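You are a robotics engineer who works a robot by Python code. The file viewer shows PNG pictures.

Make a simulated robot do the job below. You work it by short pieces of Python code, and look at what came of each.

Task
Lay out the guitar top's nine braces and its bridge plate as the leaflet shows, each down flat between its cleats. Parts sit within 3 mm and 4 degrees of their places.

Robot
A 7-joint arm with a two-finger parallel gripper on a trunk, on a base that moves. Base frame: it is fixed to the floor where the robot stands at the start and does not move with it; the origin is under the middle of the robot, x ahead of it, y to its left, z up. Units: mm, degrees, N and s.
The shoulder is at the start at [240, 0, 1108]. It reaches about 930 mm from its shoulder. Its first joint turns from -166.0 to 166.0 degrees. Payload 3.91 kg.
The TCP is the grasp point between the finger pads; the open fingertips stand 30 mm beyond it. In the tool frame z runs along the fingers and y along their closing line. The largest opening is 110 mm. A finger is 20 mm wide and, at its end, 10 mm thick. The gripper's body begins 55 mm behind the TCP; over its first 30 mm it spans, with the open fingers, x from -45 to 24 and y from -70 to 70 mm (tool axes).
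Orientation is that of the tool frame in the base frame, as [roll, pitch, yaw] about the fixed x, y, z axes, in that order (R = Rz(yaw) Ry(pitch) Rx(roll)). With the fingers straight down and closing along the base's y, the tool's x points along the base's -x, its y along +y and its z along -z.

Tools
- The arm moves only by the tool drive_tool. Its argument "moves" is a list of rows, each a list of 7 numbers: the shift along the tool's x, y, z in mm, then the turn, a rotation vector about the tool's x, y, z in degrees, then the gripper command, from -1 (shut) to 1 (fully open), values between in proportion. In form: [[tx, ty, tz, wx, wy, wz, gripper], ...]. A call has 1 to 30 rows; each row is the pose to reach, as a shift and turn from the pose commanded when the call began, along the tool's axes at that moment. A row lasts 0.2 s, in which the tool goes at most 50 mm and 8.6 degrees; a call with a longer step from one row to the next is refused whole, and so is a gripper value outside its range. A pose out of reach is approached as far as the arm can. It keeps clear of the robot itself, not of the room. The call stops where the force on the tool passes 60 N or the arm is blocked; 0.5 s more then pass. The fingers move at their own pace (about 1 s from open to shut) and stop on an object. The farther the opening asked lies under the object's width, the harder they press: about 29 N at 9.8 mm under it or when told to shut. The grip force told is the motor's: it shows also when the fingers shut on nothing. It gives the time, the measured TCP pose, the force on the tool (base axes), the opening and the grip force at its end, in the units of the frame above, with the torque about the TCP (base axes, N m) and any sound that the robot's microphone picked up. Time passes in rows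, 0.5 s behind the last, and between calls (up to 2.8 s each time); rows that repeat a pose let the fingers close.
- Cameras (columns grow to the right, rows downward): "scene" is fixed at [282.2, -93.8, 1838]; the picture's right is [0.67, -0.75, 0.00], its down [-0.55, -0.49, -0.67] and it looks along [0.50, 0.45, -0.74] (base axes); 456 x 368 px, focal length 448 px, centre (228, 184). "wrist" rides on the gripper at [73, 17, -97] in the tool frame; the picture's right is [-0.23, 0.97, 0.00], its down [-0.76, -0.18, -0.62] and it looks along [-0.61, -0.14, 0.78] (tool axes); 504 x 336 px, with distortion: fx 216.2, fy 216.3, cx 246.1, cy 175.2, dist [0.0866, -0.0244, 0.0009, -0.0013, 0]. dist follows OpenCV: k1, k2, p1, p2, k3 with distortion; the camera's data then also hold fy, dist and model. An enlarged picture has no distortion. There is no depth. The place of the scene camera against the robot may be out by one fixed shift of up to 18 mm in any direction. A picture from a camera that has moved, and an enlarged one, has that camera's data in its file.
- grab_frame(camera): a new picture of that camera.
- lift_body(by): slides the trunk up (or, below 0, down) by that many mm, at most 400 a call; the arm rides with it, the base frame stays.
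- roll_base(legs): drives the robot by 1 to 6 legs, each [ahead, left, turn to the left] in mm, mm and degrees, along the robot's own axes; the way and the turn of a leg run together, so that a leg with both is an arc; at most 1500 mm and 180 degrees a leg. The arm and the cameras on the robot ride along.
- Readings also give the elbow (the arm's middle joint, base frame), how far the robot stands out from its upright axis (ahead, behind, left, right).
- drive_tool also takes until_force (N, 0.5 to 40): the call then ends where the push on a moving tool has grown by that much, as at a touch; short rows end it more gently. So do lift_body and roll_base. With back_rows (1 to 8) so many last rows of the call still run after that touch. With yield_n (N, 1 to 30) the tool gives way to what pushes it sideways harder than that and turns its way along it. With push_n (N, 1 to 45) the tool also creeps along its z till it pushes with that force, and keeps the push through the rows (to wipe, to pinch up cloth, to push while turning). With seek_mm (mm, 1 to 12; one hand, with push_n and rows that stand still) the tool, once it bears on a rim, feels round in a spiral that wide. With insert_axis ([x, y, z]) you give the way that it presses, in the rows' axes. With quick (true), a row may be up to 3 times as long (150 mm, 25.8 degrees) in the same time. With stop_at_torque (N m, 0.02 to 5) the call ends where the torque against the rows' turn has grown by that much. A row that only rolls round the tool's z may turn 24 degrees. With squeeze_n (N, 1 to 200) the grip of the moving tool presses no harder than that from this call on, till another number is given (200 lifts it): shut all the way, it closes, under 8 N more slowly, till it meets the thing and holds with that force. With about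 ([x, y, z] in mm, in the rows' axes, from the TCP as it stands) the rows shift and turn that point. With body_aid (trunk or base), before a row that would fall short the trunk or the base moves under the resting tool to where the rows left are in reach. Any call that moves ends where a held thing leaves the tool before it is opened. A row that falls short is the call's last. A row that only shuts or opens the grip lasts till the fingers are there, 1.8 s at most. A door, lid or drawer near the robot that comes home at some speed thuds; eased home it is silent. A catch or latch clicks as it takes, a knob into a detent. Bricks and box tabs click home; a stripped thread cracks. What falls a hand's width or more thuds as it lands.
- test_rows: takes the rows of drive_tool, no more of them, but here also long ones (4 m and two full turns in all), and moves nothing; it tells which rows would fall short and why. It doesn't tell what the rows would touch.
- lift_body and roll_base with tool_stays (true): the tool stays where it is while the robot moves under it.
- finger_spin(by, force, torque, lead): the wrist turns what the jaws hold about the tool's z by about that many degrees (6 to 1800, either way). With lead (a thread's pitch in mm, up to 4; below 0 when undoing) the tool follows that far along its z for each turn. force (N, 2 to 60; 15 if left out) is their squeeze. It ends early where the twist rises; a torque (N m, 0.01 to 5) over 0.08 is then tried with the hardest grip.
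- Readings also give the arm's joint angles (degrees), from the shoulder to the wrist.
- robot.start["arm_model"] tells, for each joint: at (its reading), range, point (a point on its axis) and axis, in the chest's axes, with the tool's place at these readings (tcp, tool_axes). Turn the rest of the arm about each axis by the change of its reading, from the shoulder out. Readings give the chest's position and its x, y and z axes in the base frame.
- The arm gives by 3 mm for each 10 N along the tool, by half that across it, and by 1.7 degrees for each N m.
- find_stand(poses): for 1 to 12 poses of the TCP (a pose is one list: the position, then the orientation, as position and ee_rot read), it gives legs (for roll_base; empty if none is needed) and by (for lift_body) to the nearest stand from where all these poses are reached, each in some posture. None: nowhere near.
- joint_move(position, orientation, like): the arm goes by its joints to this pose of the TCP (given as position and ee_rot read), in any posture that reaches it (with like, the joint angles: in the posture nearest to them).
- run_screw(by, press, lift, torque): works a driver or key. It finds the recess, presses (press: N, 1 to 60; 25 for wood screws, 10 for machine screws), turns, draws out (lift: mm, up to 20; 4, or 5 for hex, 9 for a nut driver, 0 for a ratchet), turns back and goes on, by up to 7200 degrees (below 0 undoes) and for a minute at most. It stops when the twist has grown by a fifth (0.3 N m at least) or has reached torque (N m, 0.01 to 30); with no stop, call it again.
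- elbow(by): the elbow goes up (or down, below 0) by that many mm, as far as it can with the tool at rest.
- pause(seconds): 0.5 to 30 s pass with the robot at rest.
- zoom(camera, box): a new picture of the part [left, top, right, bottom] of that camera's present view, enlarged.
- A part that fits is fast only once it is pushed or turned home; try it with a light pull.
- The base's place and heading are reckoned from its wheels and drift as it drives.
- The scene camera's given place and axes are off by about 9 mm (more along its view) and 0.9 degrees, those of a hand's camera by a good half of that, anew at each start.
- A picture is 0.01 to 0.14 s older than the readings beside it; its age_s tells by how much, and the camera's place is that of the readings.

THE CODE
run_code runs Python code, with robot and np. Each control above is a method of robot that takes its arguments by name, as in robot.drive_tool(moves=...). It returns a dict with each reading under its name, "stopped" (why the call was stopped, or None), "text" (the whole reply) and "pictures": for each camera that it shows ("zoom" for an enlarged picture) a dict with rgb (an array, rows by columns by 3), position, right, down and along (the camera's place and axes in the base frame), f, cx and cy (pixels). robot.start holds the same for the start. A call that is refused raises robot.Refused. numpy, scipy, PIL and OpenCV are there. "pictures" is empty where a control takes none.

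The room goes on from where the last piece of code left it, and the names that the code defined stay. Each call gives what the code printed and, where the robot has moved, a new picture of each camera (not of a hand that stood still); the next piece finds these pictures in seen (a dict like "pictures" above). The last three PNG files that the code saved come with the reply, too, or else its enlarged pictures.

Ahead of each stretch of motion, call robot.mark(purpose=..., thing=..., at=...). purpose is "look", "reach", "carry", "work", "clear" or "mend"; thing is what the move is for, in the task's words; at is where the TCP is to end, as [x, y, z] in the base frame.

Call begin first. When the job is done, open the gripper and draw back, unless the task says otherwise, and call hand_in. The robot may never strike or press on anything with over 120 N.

Request:
begin()

```text
The code runs in /workdir/runs/start0.
t: 0.0
position: [611.9, -186.3, 1097.1]
ee_rot: [180.0, 0.1, -180.0]
contact_force: [0.0, 0.1, 0.3]
ft_torque: [-0.01, 0.0, -0.02]
width: 110.1
grasp_force: 0.0
joint angles: [82.9, 98.2, -65.3, 112.3, -72.2, 109.2, -145.8]
elbow: [314.9, -346.6, 1173.7]
trunk travel left (down, up): [-623.0, 60.0]
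robot x, y, heading: [0.5, 1.2, 0.3]
stands out: [663.0, 340.0, 340.0, 416.0]
chest position: [140.3, -0.6, 1107.2]
chest axes: [[1.0, 0.0, 0.0], [0.0, 1.0, 0.0], [0.0, 0.0, 1.0]]
at 0 s; pictures: scene, wrist
```

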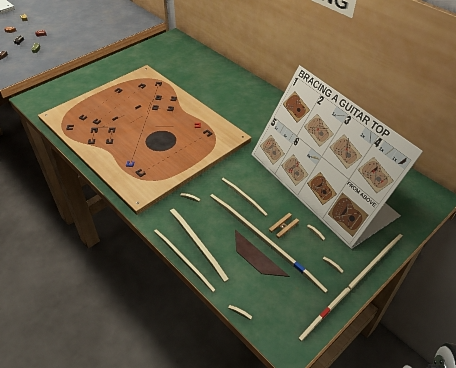

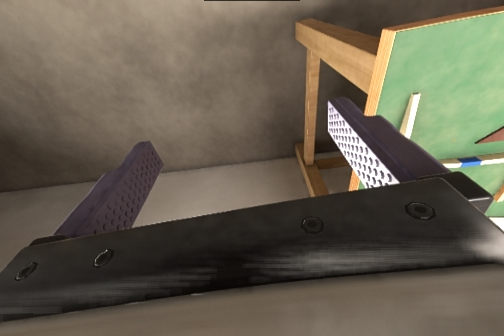

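```python
from PIL import Image
import cv2, json
def save(p, name, s=1):
    im = p['rgb'] if isinstance(p, dict) else p
    im = Image.fromarray(np.asarray(im).astype(np.uint8))
    if s!=1: im = im.resize((int(im.width*s), int(im.height*s)), Image.LANCZOS)
    im.save(name)
print(robot.start.keys())
for k,v in robot.start.items():
    if k!='pictures': print(k, v)
for c,p in robot.start['pictures'].items():
    print(c, {k:v for k,v in p.items() if k!='rgb'})
z1 = robot.zoom(camera='scene', box=[245,55,425,255])
print(z1['text'])
p=z1['pictures']['zoom']; print(p['rgb'].shape, {k:v for k,v in p.items() if k!='rgb'})
```

```text
dict_keys(['stopped', 'text', 't', 'position', 'ee_rot', 'contact_force', 'ft_torque', 'width', 'grasp_force', 'joint angles', 'elbow', 'trunk travel left (down, up)', 'robot x, y, heading', 'stands out', 'chest position', 'chest axes', 'pictures', 'arm_model'])
stopped None
text t: 0.0
position: [611.9, -186.3, 1097.1]
ee_rot: [180.0, 0.1, -180.0]
contact_force: [0.0, 0.1, 0.3]
ft_torque: [-0.01, 0.0, -0.02]
width: 110.1
grasp_force: 0.0
joint angles: [82.9, 98.2, -65.3, 112.3, -72.2, 109.2, -145.8]
elbow: [314.9, -346.6, 1173.7]
trunk travel left (down, up): [-623.0, 60.0]
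robot x, y, heading: [0.5, 1.2, 0.3]
stands out: [663.0, 340.0, 340.0, 416.0]
chest position: [140.3, -0.6, 1107.2]
chest axes: [[1.0, 0.0, 0.0], [0.0, 1.0, 0.0], [0.0, 0.0, 1.0]]
t 0.0
position [611.9, -186.3, 1097.1]
ee_rot [180.0, 0.1, -180.0]
contact_force [0.0, 0.1, 0.3]
ft_torque [-0.01, 0.0, -0.02]
width 110.1
grasp_force 0.0
joint angles [82.9, 98.2, -65.3, 112.3, -72.2, 109.2, -145.8]
elbow [314.9, -346.6, 1173.7]
trunk travel left (down, up) [-623.0, 60.0]
robot x, y, heading [0.5, 1.2, 0.3]
stands out [663.0, 340.0, 340.0, 416.0]
chest position [140.3, -0.6, 1107.2]
chest axes [[1.0, 0.0, 0.0], [0.0, 1.0, 0.0], [0.0, 0.0, 1.0]]
arm_model {'at': [82.9, 98.21, -65.25, 112.29, -72.19, 109.24, -145.79], 'range': [[-164.0, 164.0], [-66.0, 124.0], [-147.0, 147.0], [2.0, 147.0], [-164.0, 164.0], [-115.0, 115.0], [-172.0, 172.0]], 'point': [[100.0, 0.0, 100.0], [100.0, 0.0, 0.0], [113.2, -106.1, 15.4], [175.6, -347.5, 66.0], [281.5, -316.1, 114.1], [472.6, -186.0, 194.7], [472.6, -186.1, 124.7]], 'axis': [[0.0, 0.0, -1.0], [-0.9923, -0.1237, 0.0], [0.1224, -0.9822, 0.1427], [-0.4315, 0.0769, 0.8988], [0.7806, 0.5313, 0.3293], [-0.5625, 0.8268, -0.0004], [-0.0001, -0.0005, -1.0]], 'slides': [False, False, False, False, False, False, False], 'tcp': [472.6, -186.1, -10.3], 'tool_axes': [[-1.0, -0.0003, 0.0001], [-0.0003, 1.0, -0.0005], [-0.0001, -0.0005, -1.0]]}
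scene {'position': array([ 282.2,  -93.8, 1838. ]), 'right': array([ 0.6661, -0.7458,  0.    ]), 'down': array([-0.5508, -0.492 , -0.6742]), 'along': array([ 0.5029,  0.4491, -0.7385]), 'f': 447.7, 'cx': 228.0, 'cy': 184.0, 'age_s': 0.079}
wrist {'position': array([ 539.1, -168.3, 1193.2]), 'right': array([2.272e-01, 9.738e-01, 1.000e-04]), 'down': array([ 0.7613, -0.1776,  0.6236]), 'along': array([ 0.6073, -0.1416, -0.7818]), 'f': 216.2, 'cx': 246.1, 'cy': 175.2, 'fy': 216.3, 'dist': array([ 0.0866, -0.0244,  0.0009, -0.0013,  0.    ]), 'model': 'radial', 'age_s': 0.04}
1.84 times; it has an f, cx and cy of its own
(368, 456, 3) {'position': array([ 282.2,  -93.8, 1838. ]), 'right': array([ 0.6661, -0.7458,  0.    ]), 'down': array([-0.5508, -0.492 , -0.6742]), 'along': array([ 0.5029,  0.4491, -0.7385]), 'f': 823.7, 'cx': 36.5, 'cy': 237.4, 'age_s': 0.079}
at 0 s; pictures: 002_zoom.png
```

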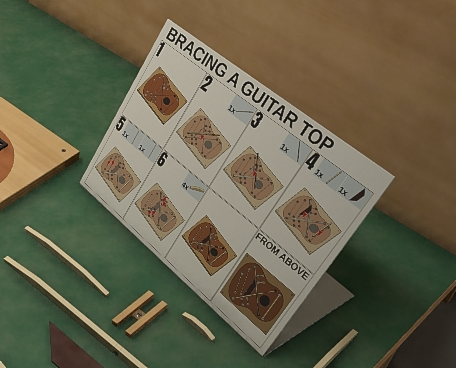

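```python
def Z(cam, box):
    return robot.zoom(camera=cam, box=[float(b) for b in box])['pictures']['zoom']
def mosaic(cam, box, k=6, tile=None):
    # zoom x6 over the box, stitched
    W,H = (456,368) if cam=='scene' else (504,336)
    tw,th = W/k,H/k
    l,t,r,b = box
    nx=int(np.ceil((r-l)/tw)); ny=int(np.ceil((b-t)/th))
    ps=[]
    for j in range(ny):
        for i in range(nx):
            x0=min(l+i*tw, W-tw); y0=min(t+j*th,H-th)
            ps.append(Z(cam,[x0,y0,x0+tw,y0+th]))
    return ps
ps = mosaic('scene',[248,60,420,250])
for p in ps: print(p['f'],p['cx'],p['cy'],p['rgb'].shape)
def stitch(ps):
    f=ps[0]['f']
    H,W=ps[0]['rgb'].shape[:2]
    cxm=max(p['cx'] for p in ps); cym=max(p['cy'] for p in ps)
    Wt=int(np.ceil(cxm-min(p['cx'] for p in ps)+W)); Ht=int(np.ceil(cym-min(p['cy'] for p in ps)+H))
    out=np.zeros((Ht,Wt,3),np.uint8)
    for p in ps:
        s=f/p['f']
        M=np.array([[s,0,cxm-s*p['cx']],[0,s,cym-s*p['cy']]])
        w=cv2.warpAffine(p['rgb'],M,(Wt,Ht),flags=cv2.INTER_LINEAR,borderMode=cv2.BORDER_REPLICATE)
        m=cv2.warpAffine(np.ones((H,W),np.uint8),M,(Wt,Ht),flags=cv2.INTER_NEAREST)
        out[m>0]=w[m>0]
    q=dict(ps[0]); q['rgb']=out; q['cx']=cxm; q['cy']=cym
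    return q
leaf=stitch(ps); save(leaf,'leaf.png'); print(leaf['rgb'].shape)
```

```text
2686.1 -120.0 744.1 (368, 456, 3)
2686.1 -576.0 744.1 (368, 456, 3)
2686.1 -912.0 744.1 (368, 456, 3)
2683.2 -119.6 375.8 (368, 456, 3)
2683.2 -575.1 375.8 (368, 456, 3)
2683.2 -910.5 375.8 (368, 456, 3)
2686.1 -120.0 7.9 (368, 456, 3)
2686.1 -576.0 7.9 (368, 456, 3)
2686.1 -912.0 7.9 (368, 456, 3)
2686.1 -120.0 -359.9 (368, 456, 3)
2686.1 -576.0 -359.9 (368, 456, 3)
2686.1 -912.0 -359.9 (368, 456, 3)
(1472, 1249, 3)
at 0 s; pictures: leaf.png
```

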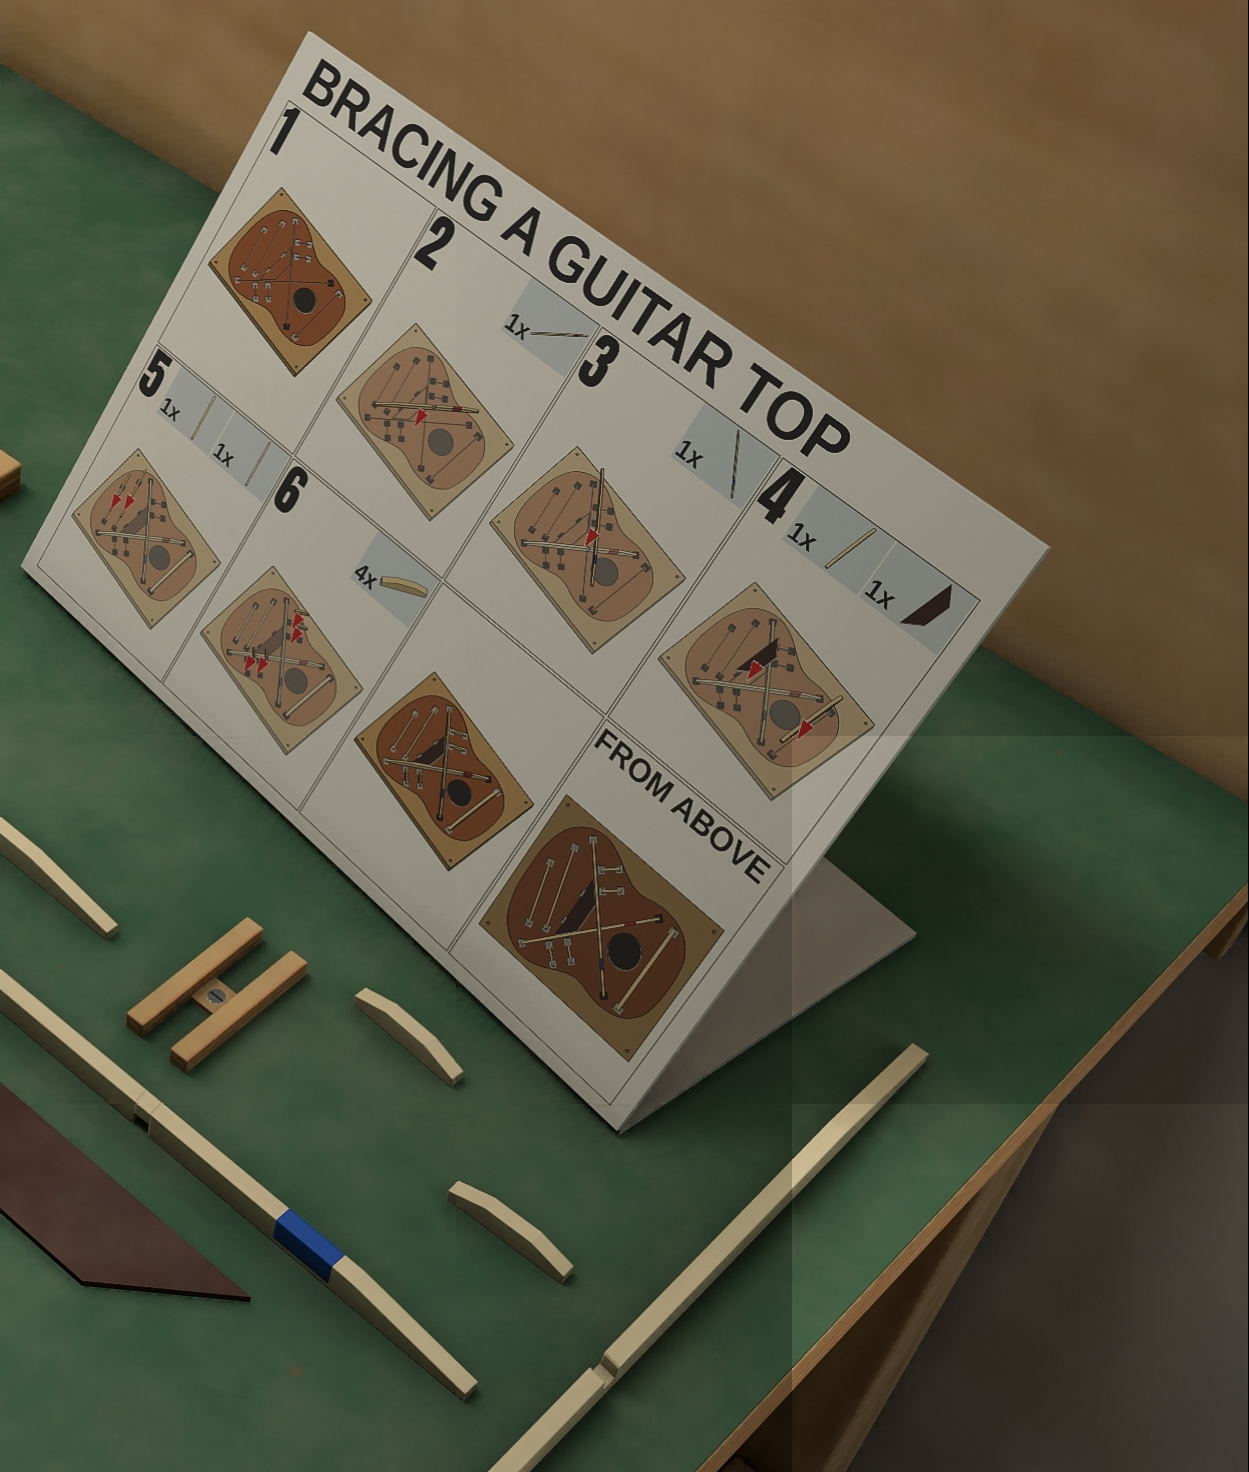

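```python
top=stitch(mosaic('scene',[32,55,258,220])); save(top,'top.png'); print(top['rgb'].shape, top['f'],top['cx'],top['cy'])
parts=stitch(mosaic('scene',[145,170,410,350])); save(parts,'parts.png'); print(parts['rgb'].shape, parts['f'],parts['cx'],parts['cy'])
```

```text
(1105, 1368, 3) 2686.1 1176.0 774.1
(1105, 1824, 3) 2686.1 498.0 84.1
at 0 s; pictures: top.png, parts.png
```

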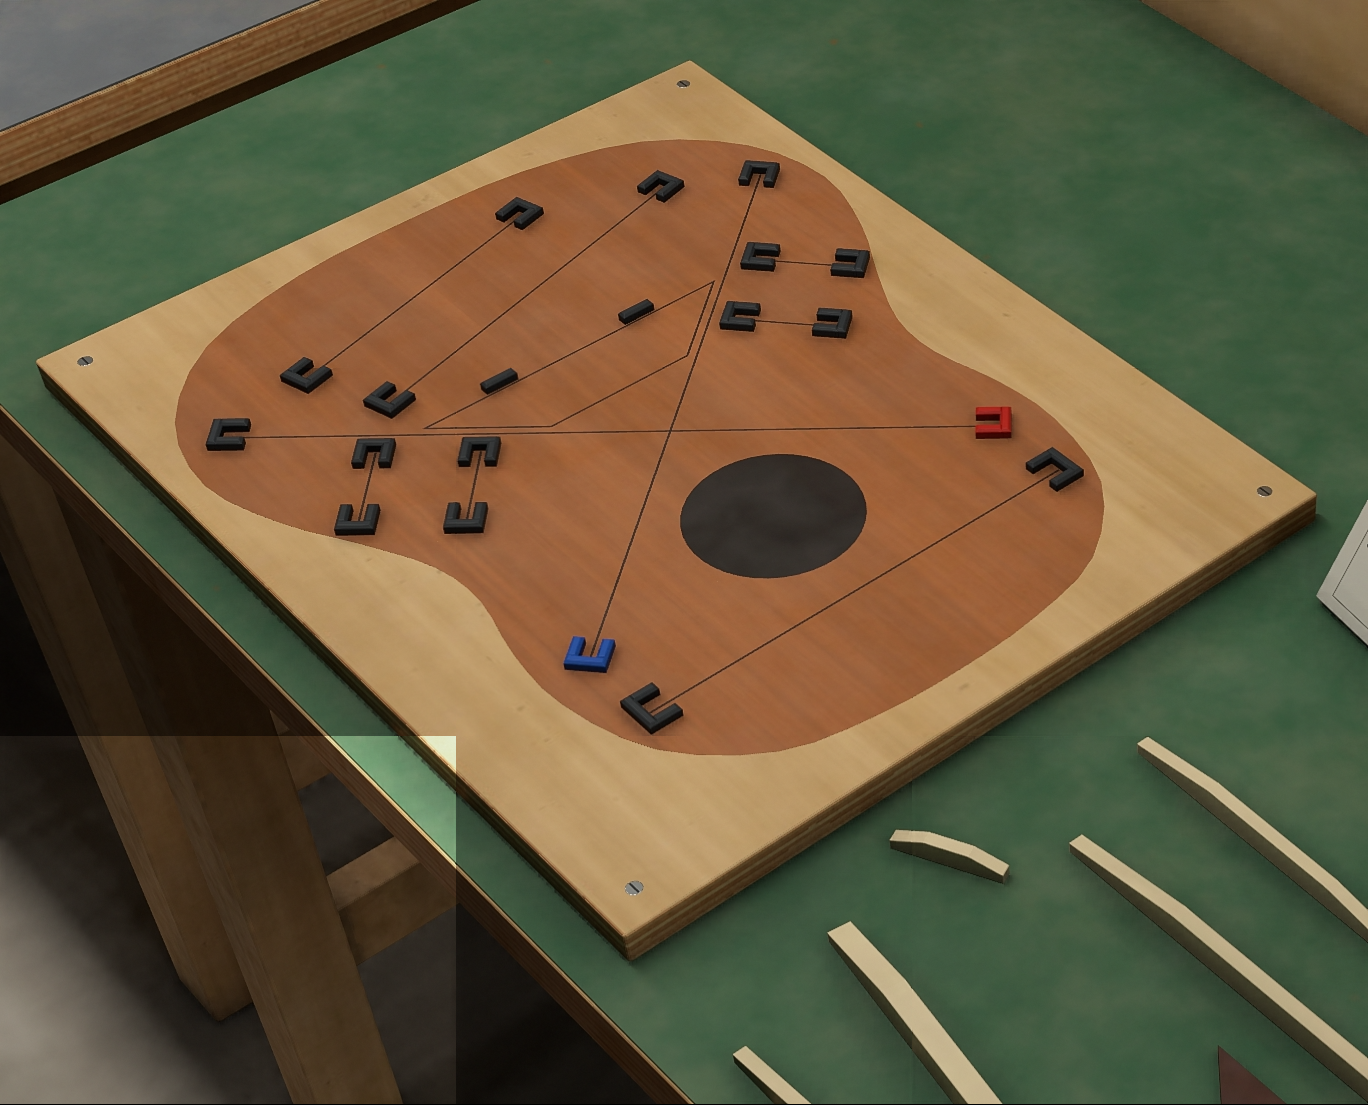

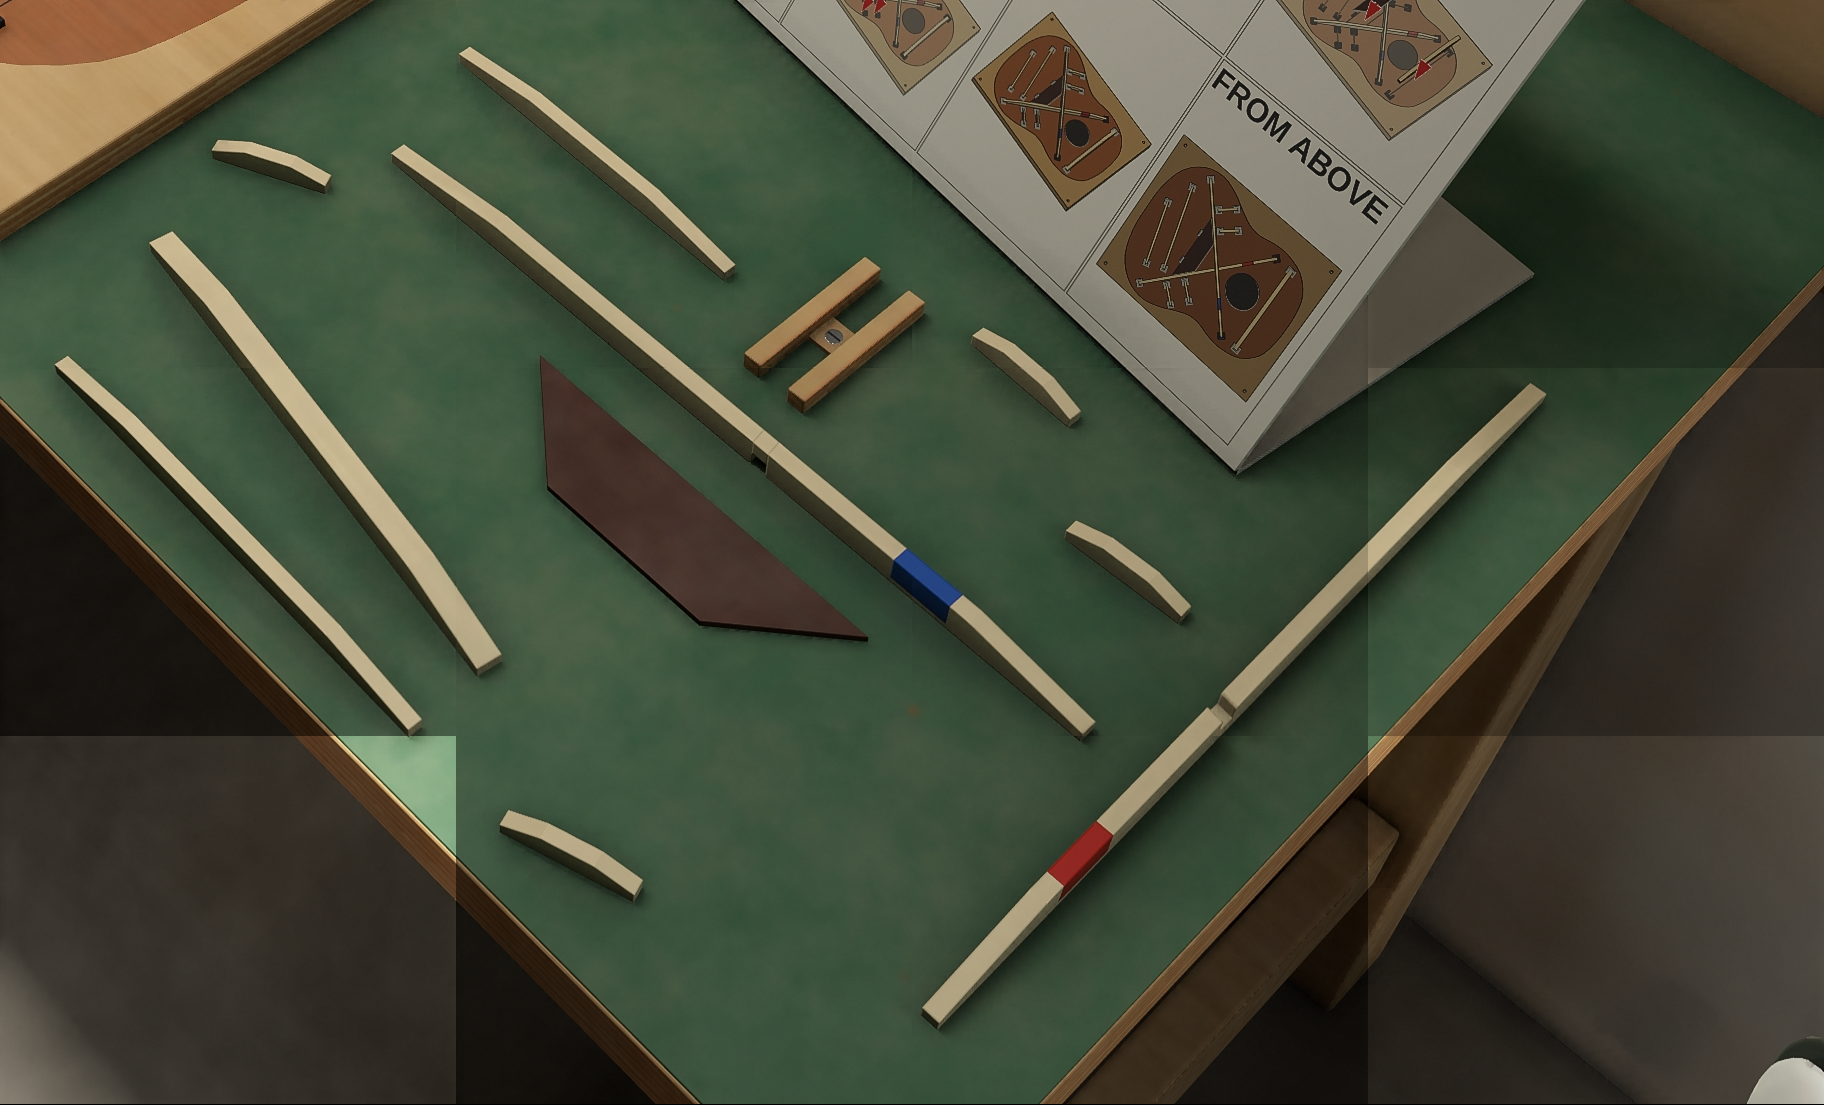

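```python
src=np.float32([[308,31],[1049,547],[620,1133],[21,567]])
Wd,Hd=1800,1300
Hm=cv2.getPerspectiveTransform(src,np.float32([[0,0],[Wd,0],[Wd,Hd],[0,Hd]]))
lr=cv2.warpPerspective(leaf['rgb'],Hm,(Wd,Hd),flags=cv2.INTER_CUBIC)
lr=np.clip(lr.astype(float)*1.6,0,255).astype(np.uint8)
save(lr,'leafrect.png')
```

```text
at 0 s; pictures: leafrect.png
```

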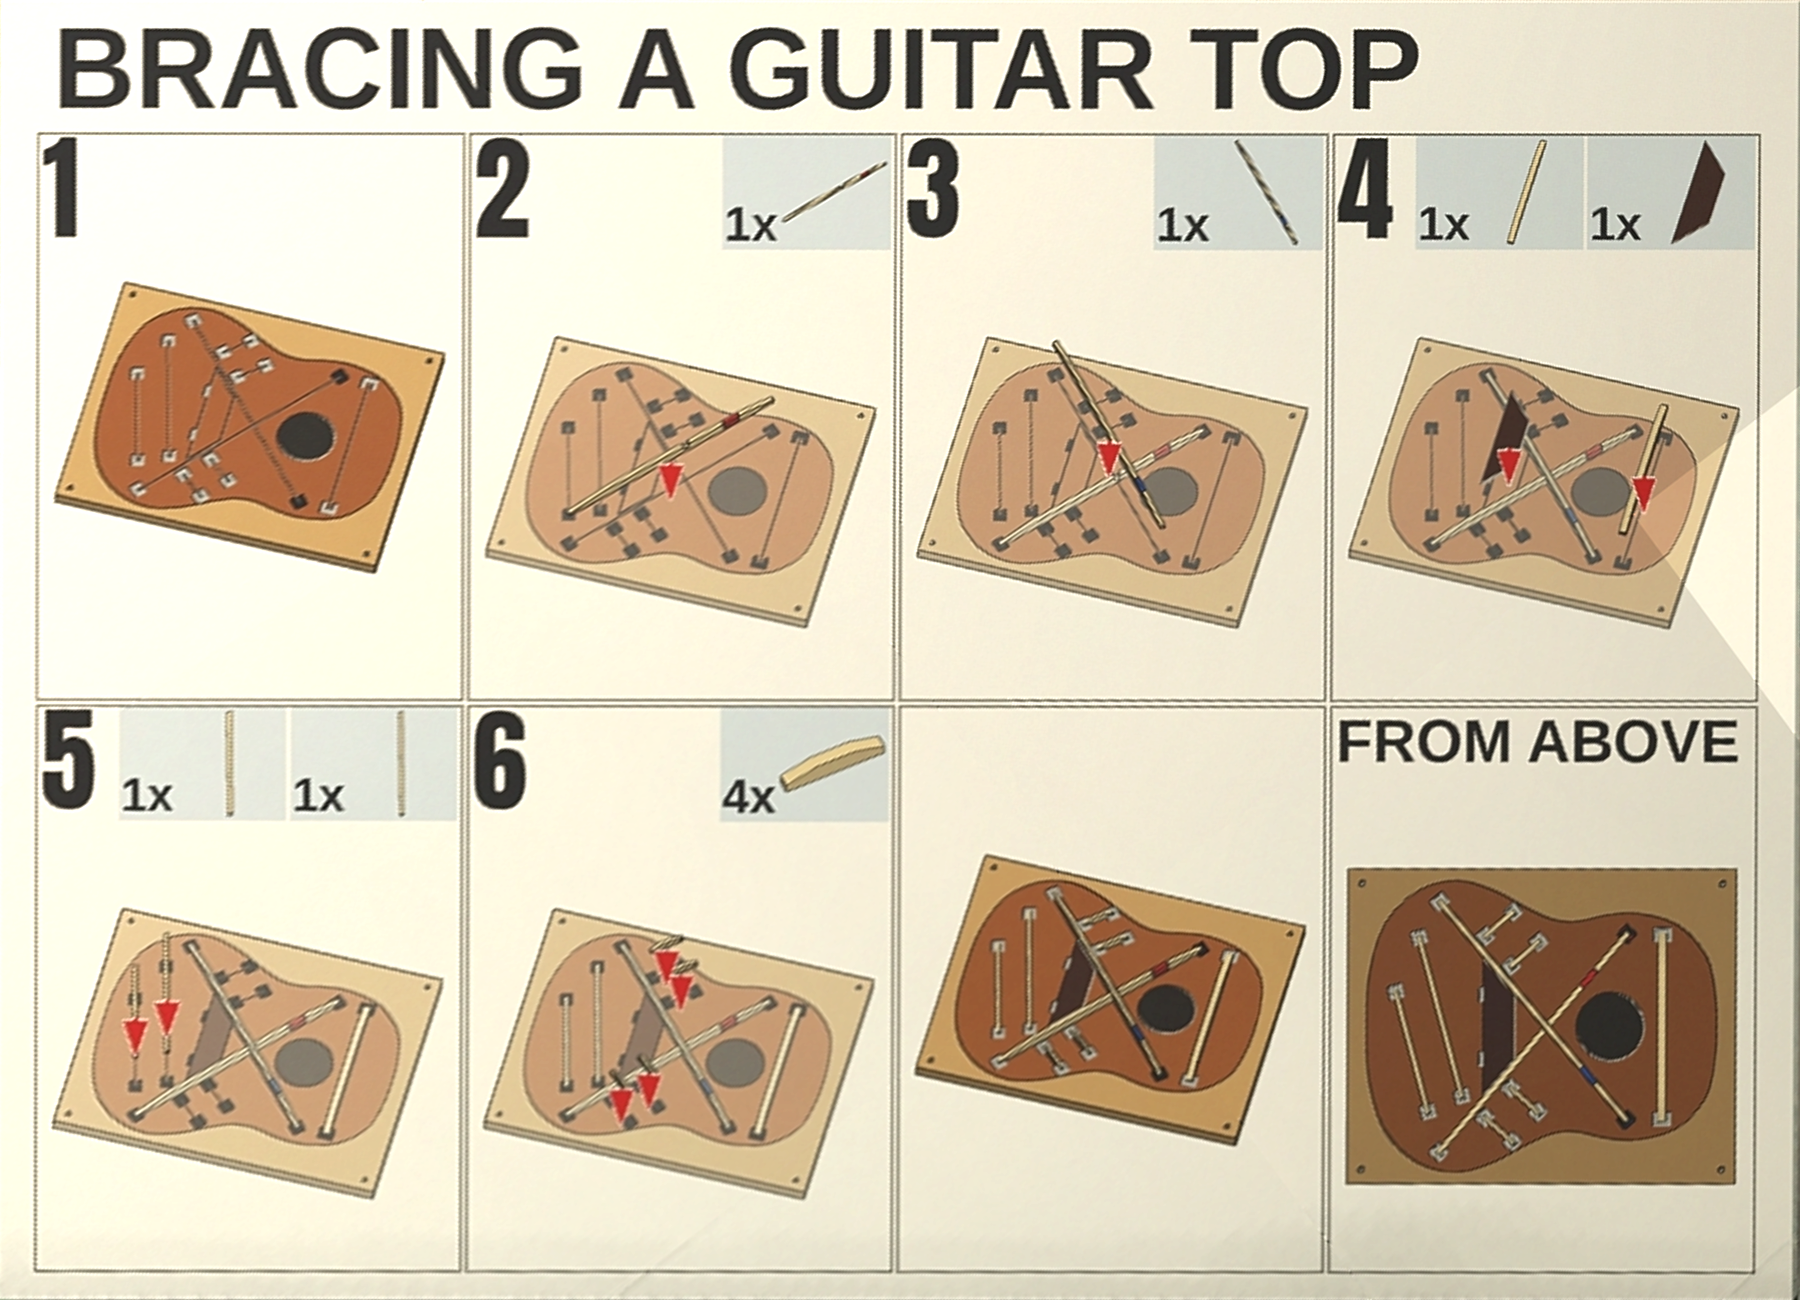

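```python
w0=Z('wrist',[336,0,504,224]); save(w0,'w0.png',2); print({k:v for k,v in w0.items() if k!='rgb'}, w0['rgb'].shape)
w1=Z('wrist',[378,80,504,180]); save(w1,'w1.png',2); print({k:v for k,v in w1.items() if k!='rgb'}, w1['rgb'].shape)
sc0=robot.grab_frame(camera='scene')['pictures']['scene']; save(sc0,'sc0.png',3)
```

```text
{'position': array([ 539.1, -168.3, 1193.2]), 'right': array([2.272e-01, 9.738e-01, 1.000e-04]), 'down': array([ 0.7613, -0.1776,  0.6236]), 'along': array([ 0.6073, -0.1416, -0.7818]), 'f': 333.6, 'cx': 110.5, 'cy': 257.7, 'age_s': 0.04} (332, 504, 3)
{'position': array([ 539.1, -168.3, 1193.2]), 'right': array([2.272e-01, 9.738e-01, 1.000e-04]), 'down': array([ 0.7613, -0.1776,  0.6236]), 'along': array([ 0.6073, -0.1416, -0.7818]), 'f': 743.3, 'cx': -372.6, 'cy': 315.9, 'age_s': 0.04} (332, 504, 3)
at 0 s; pictures: w0.png, w1.png, sc0.png
```

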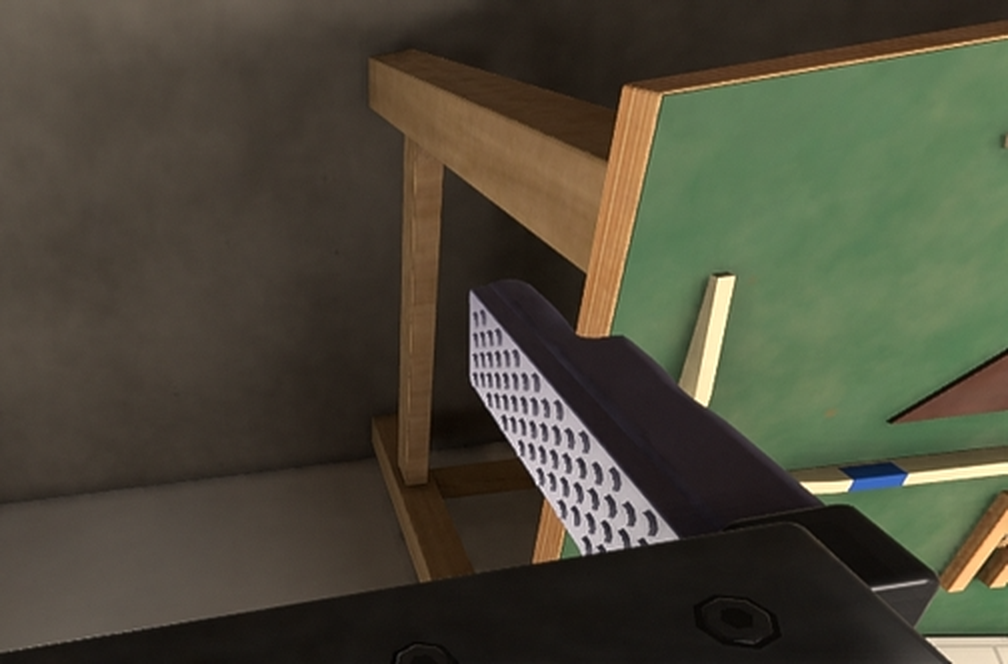

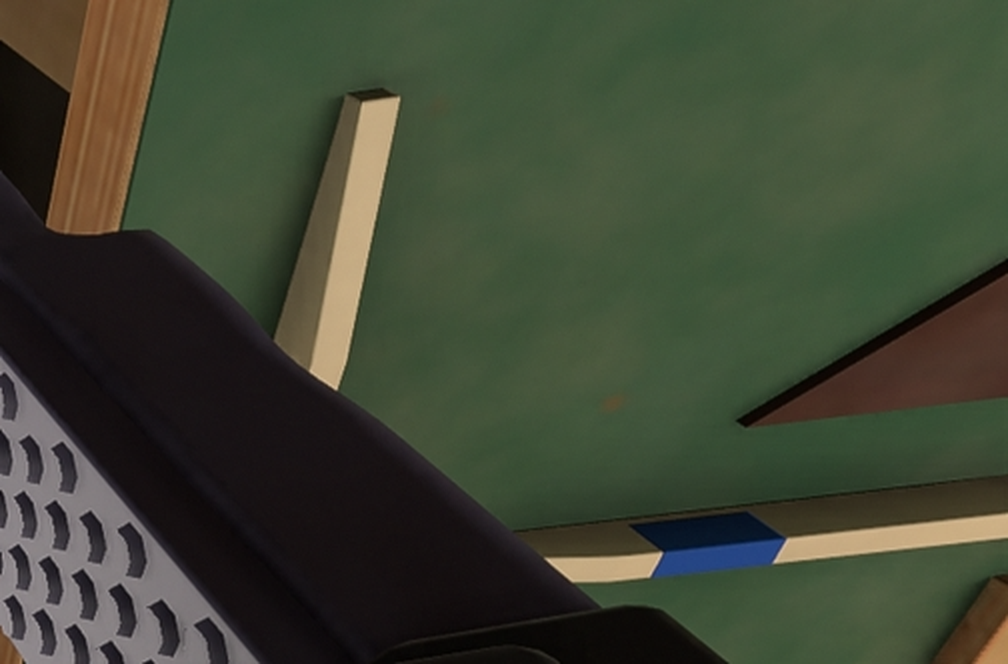

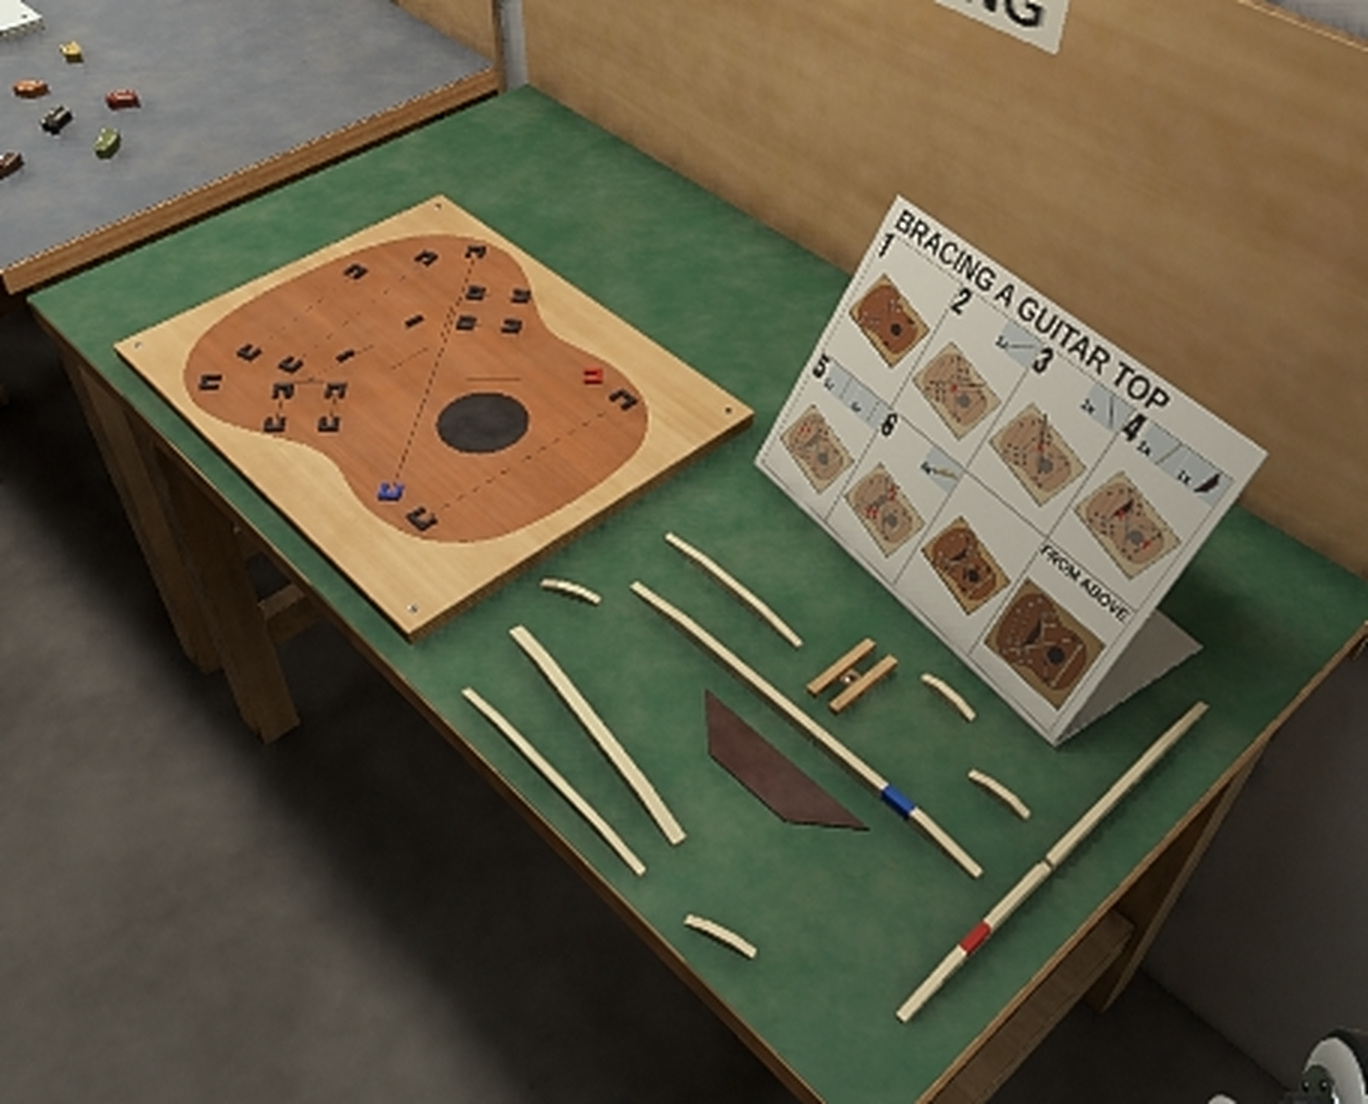

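```python
def ray(p,u,v):
    x=(u-p['cx'])/p['f']; y=(v-p['cy'])/p.get('fy',p['f'])
    if 'dist' in p:
        q=cv2.undistortPoints(np.array([[[x,y]]],float),np.eye(3),np.array(p['dist']))[0,0]; x,y=q
    d=x*np.array(p['right'])+y*np.array(p['down'])+np.array(p['along'])
    return np.array(p['position'],float), d/np.linalg.norm(d)
def onz(p,u,v,z):
    o,d=ray(p,u,v); return o+d*(z-o[2])/d[2]
def tri(rs):
    A=np.zeros((3,3)); b=np.zeros(3)
    for o,d in rs:
        M=np.eye(3)-np.outer(d,d); A+=M; b+=M@o
    X=np.linalg.solve(A,b)
    return X,[np.linalg.norm(np.cross(X-o,d)) for o,d in rs]
def proj(p,X):
    X=np.atleast_2d(X)-np.array(p['position'])
    x=X@np.array(p['right']); y=X@np.array(p['down']); z=X@np.array(p['along'])
    x=x/z;y=y/z
    if 'dist' in p:
        k1,k2,p1,p2,k3=p['dist']; r2=x*x+y*y; g=1+k1*r2+k2*r2*r2+k3*r2**3
        x,y=x*g+2*p1*x*y+p2*(r2+2*x*x), y*g+p1*(r2+2*y*y)+2*p2*x*y
    return np.stack([p['cx']+p['f']*x, p['cy']+p.get('fy',p['f'])*y],1)
np.set_printoptions(precision=2,suppress=True,linewidth=160)
for a,b in [((867,637),(747,427)),((913,711),(613,404)),((938,1020),(360,100)),((922,1012),(400,97)),((962,597),(652,577)),((906,548),(776,564))]:
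    print(tri([ray(parts,*a),ray(w1,b[0]/2,b[1]/2)]))
```

```text
(array([835.24, 185.44, 836.42]), [np.float64(3.6268784499115077), np.float64(3.626878449911594)])
(array([822.33, 151.23, 831.76]), [np.float64(3.844592030015106), np.float64(3.8445920300148964)])
(array([721.27,  67.8 , 825.57]), [np.float64(1.9729964460450717), np.float64(1.9729964460451093)])
(array([718.53,  73.24, 831.31]), [np.float64(3.1336623378866815), np.float64(3.133662337886839)])
(array([868.85, 161.62, 853.36]), [np.float64(4.312911759607747), np.float64(4.312911759607729)])
(array([872.37, 193.92, 853.28]), [np.float64(3.791578681668199), np.float64(3.7915786816681845)])
at 0 s; pictures: none, as the robot has not moved
```

```python
def ortho(p,z,x0,x1,y0,y1,s=2,grid=50):
    # picture: up=+x, left=+y
    xs=np.arange(x1,x0,-1/s); ys=np.arange(y1,y0,-1/s)
    Y,X=np.meshgrid(ys,xs)
    P=np.stack([X.ravel(),Y.ravel(),np.full(X.size,z)],1)
    uv=proj(p,P).reshape(X.shape+(2,)).astype(np.float32)
    im=cv2.remap(p['rgb'],uv[...,0]-0.5,uv[...,1]-0.5,cv2.INTER_CUBIC)
    im=np.ascontiguousarray(im)
    if grid:
        ov=im.copy()
        for x in np.arange(np.ceil(x0/grid)*grid,x1,grid):
            r=int(round((x1-x)*s)); cv2.line(ov,(0,r),(im.shape[1],r),(255,255,0),1); cv2.putText(im,str(int(x)),(2,r-2),0,0.45,(255,255,255),1); cv2.putText(ov,str(int(x)),(2,r-2),0,0.45,(255,255,255),1)
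        for y in np.arange(np.ceil(y0/grid)*grid,y1,grid):
            c=int(round((y1-y)*s)); cv2.line(ov,(c,0),(c,im.shape[0]),(255,255,0),1); cv2.putText(im,str(int(y)),(c+2,12),0,0.45,(255,255,255),1); cv2.putText(ov,str(int(y)),(c+2,12),0,0.45,(255,255,255),1)
        im=cv2.addWeighted(im,0.7,ov,0.3,0)
    return im
save(ortho(parts,838,600,1200,0,650,2),'o1.png')
save(ortho(top,851,620,1200,560,1220,2),'o2.png')
save(ortho(sc0,832,500,1500,-100,1400,0.8,100),'o3.png')
```

```text
at 0 s; pictures: o1.png, o2.png, o3.png
```

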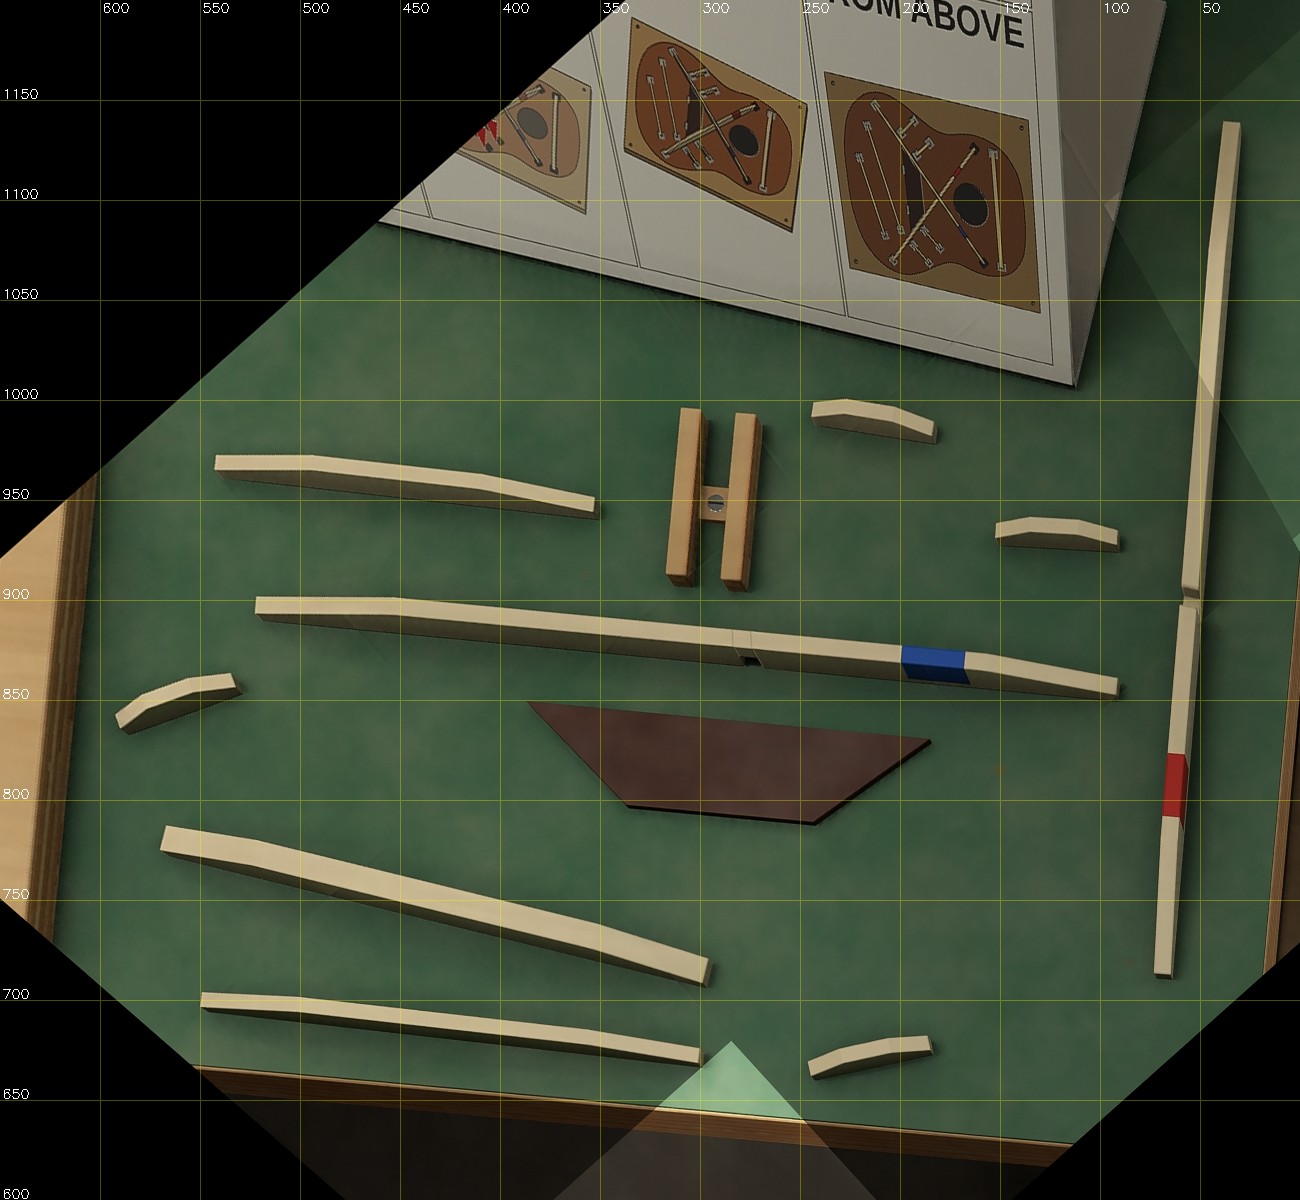

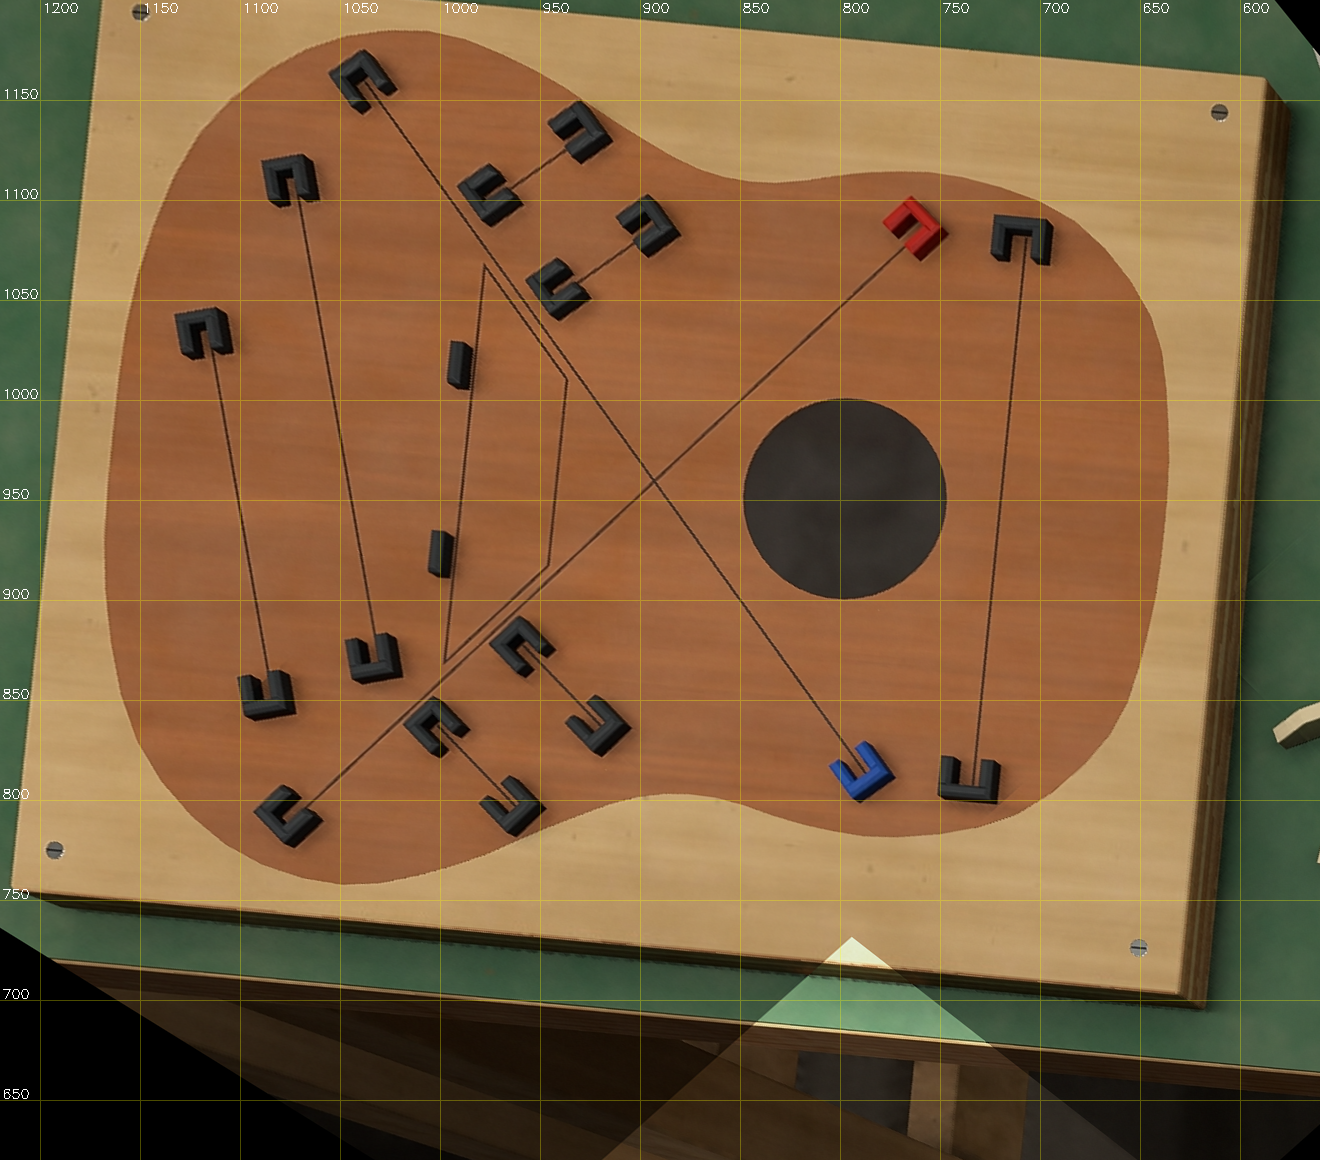

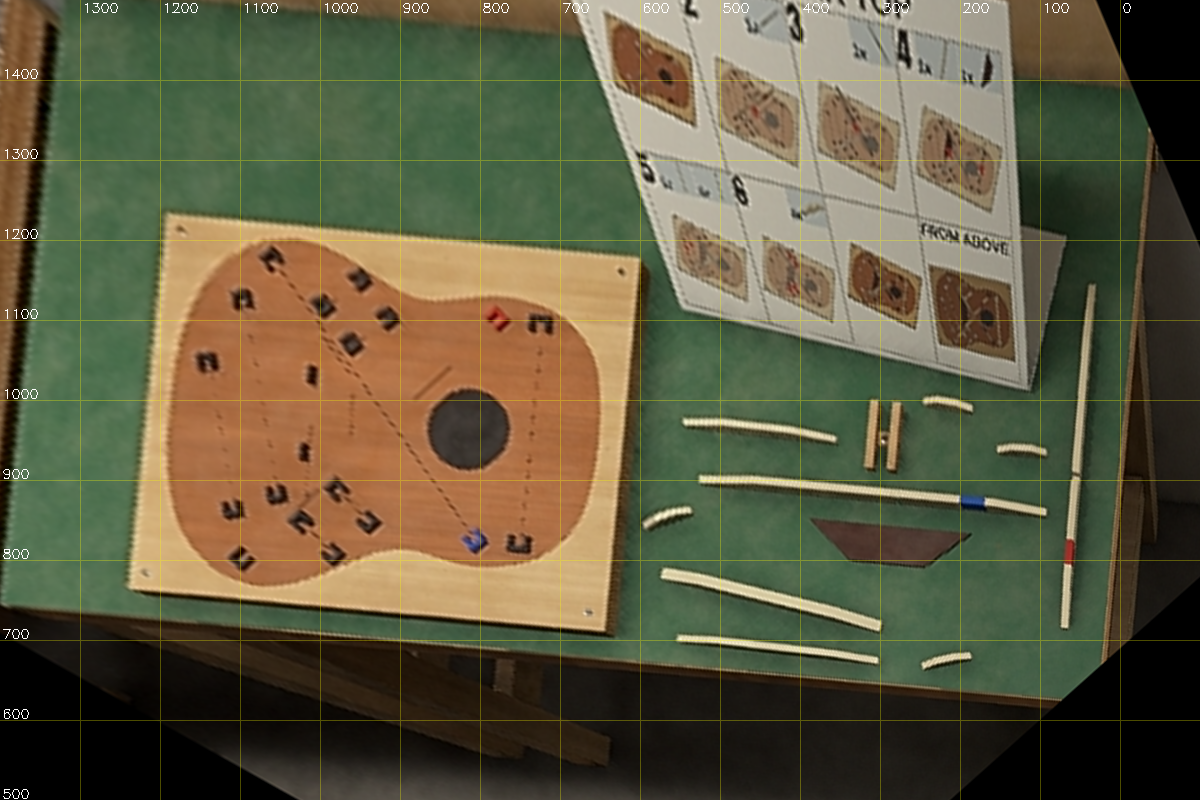

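```python
from scipy.spatial.transform import Rotation as Rot
from scipy.optimize import least_squares
AM=robot.start['arm_model']
def fk(q):
    R=np.eye(3); t=np.zeros(3); pts=[]
    for i in range(7):
        a=np.array(AM['axis'][i]); a=a/np.linalg.norm(a); p=np.array(AM['point'][i])
        pts.append(R@p+t)
        Ri=Rot.from_rotvec(a*np.radians(q[i]-AM['at'][i])).as_matrix()
        t=t+R@(p-Ri@p); R=R@Ri
    return R@np.array(AM['tcp'])+t, R@np.array(AM['tool_axes']).T, np.array(pts)
print(fk(np.zeros(7)))
def Rdown(psi):
    c,s=np.cos(np.radians(psi)),np.sin(np.radians(psi))
    return np.array([[c,s,0],[s,-c,0],[0,0,-1.]])
def rpy(R): return Rot.from_matrix(R).as_euler('xyz',degrees=True)
# leaflet geometry
BL=onz(leaf,21,567,834); BR=onz(leaf,620,1131,834)
e=(BR-BL)/np.linalg.norm(BR-BL)
for uv,B in (((308,31),BL),((1049,547),BR)):
    o,d=ray(leaf,*uv); T=o+d*((B-o)@e)/(d@e); print('B',B,'T',T,np.linalg.norm(T-B), np.degrees(np.arcsin((T-B)[2]/np.linalg.norm(T-B))))
print('back foot',onz(leaf,916,934,833))
picks={'red':(920,55,175),'blue':(876,306,-95),'cross':(745,432,-104),'plate':(816,288,-95),'tl':(684,425,-96),'ts':(956,447,-96),'f1':(990,213,-98),'f2':(930,121,-94),'f3':(670,215,-78),'f4':(848,560,-70)}
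places={'red':(937,920,-46),'blue':(986,914,-144),'cross':(945,720,175),'plate':(965,965,175),'tl':(990,1053,-170),'ts':(942,1100,-170),'f1':(1118,952,-54),'f2':(1072,918,-54),'f3':(858,940,-137),'f4':(817,983,-137)}
poses=[[v[0],v[1],865,*rpy(Rdown(v[2]))] for v in (picks['red'],picks['tl'],picks['f1'],picks['f3'],picks['f4'],picks['cross'])]+[[v[0],v[1],885,*rpy(Rdown(v[2]))] for v in (places['red'],places['tl'],places['ts'],places['f1'],places['f4'],places['blue'])]
print(robot.find_stand(poses=[[float(x) for x in p] for p in poses])['text'])
```

```text
(array([  99.98,    0.03, -924.99]), array([[-1.,  0., -0.],
       [ 0.,  1., -0.],
       [ 0., -0., -1.]]), array([[ 100.  ,    0.  ,  100.  ],
       [ 100.  ,    0.  ,    0.  ],
       [  99.97,   -0.03, -108.02],
       [ 135.27,   -0.05, -359.98],
       [  99.94,   -0.01, -475.16],
       [  99.93,   -0.07, -719.99],
       [  99.96,   -0.02, -789.99]]))
B [1112.66  546.31  834.  ] T [1270.35  509.42 1105.86] 316.4427914534391 59.21756847449666
B [1011.49  113.92  834.  ] T [1168.46   77.19 1105.01] 315.3364795039703 59.25404630029807
back foot [1203.6    68.27  833.  ]
legs: [[450.0, 675.0, 0.0], [0.0, 0.0, -15.0]]
by: -300.0
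at 0 s; pictures: scene, wrist
```

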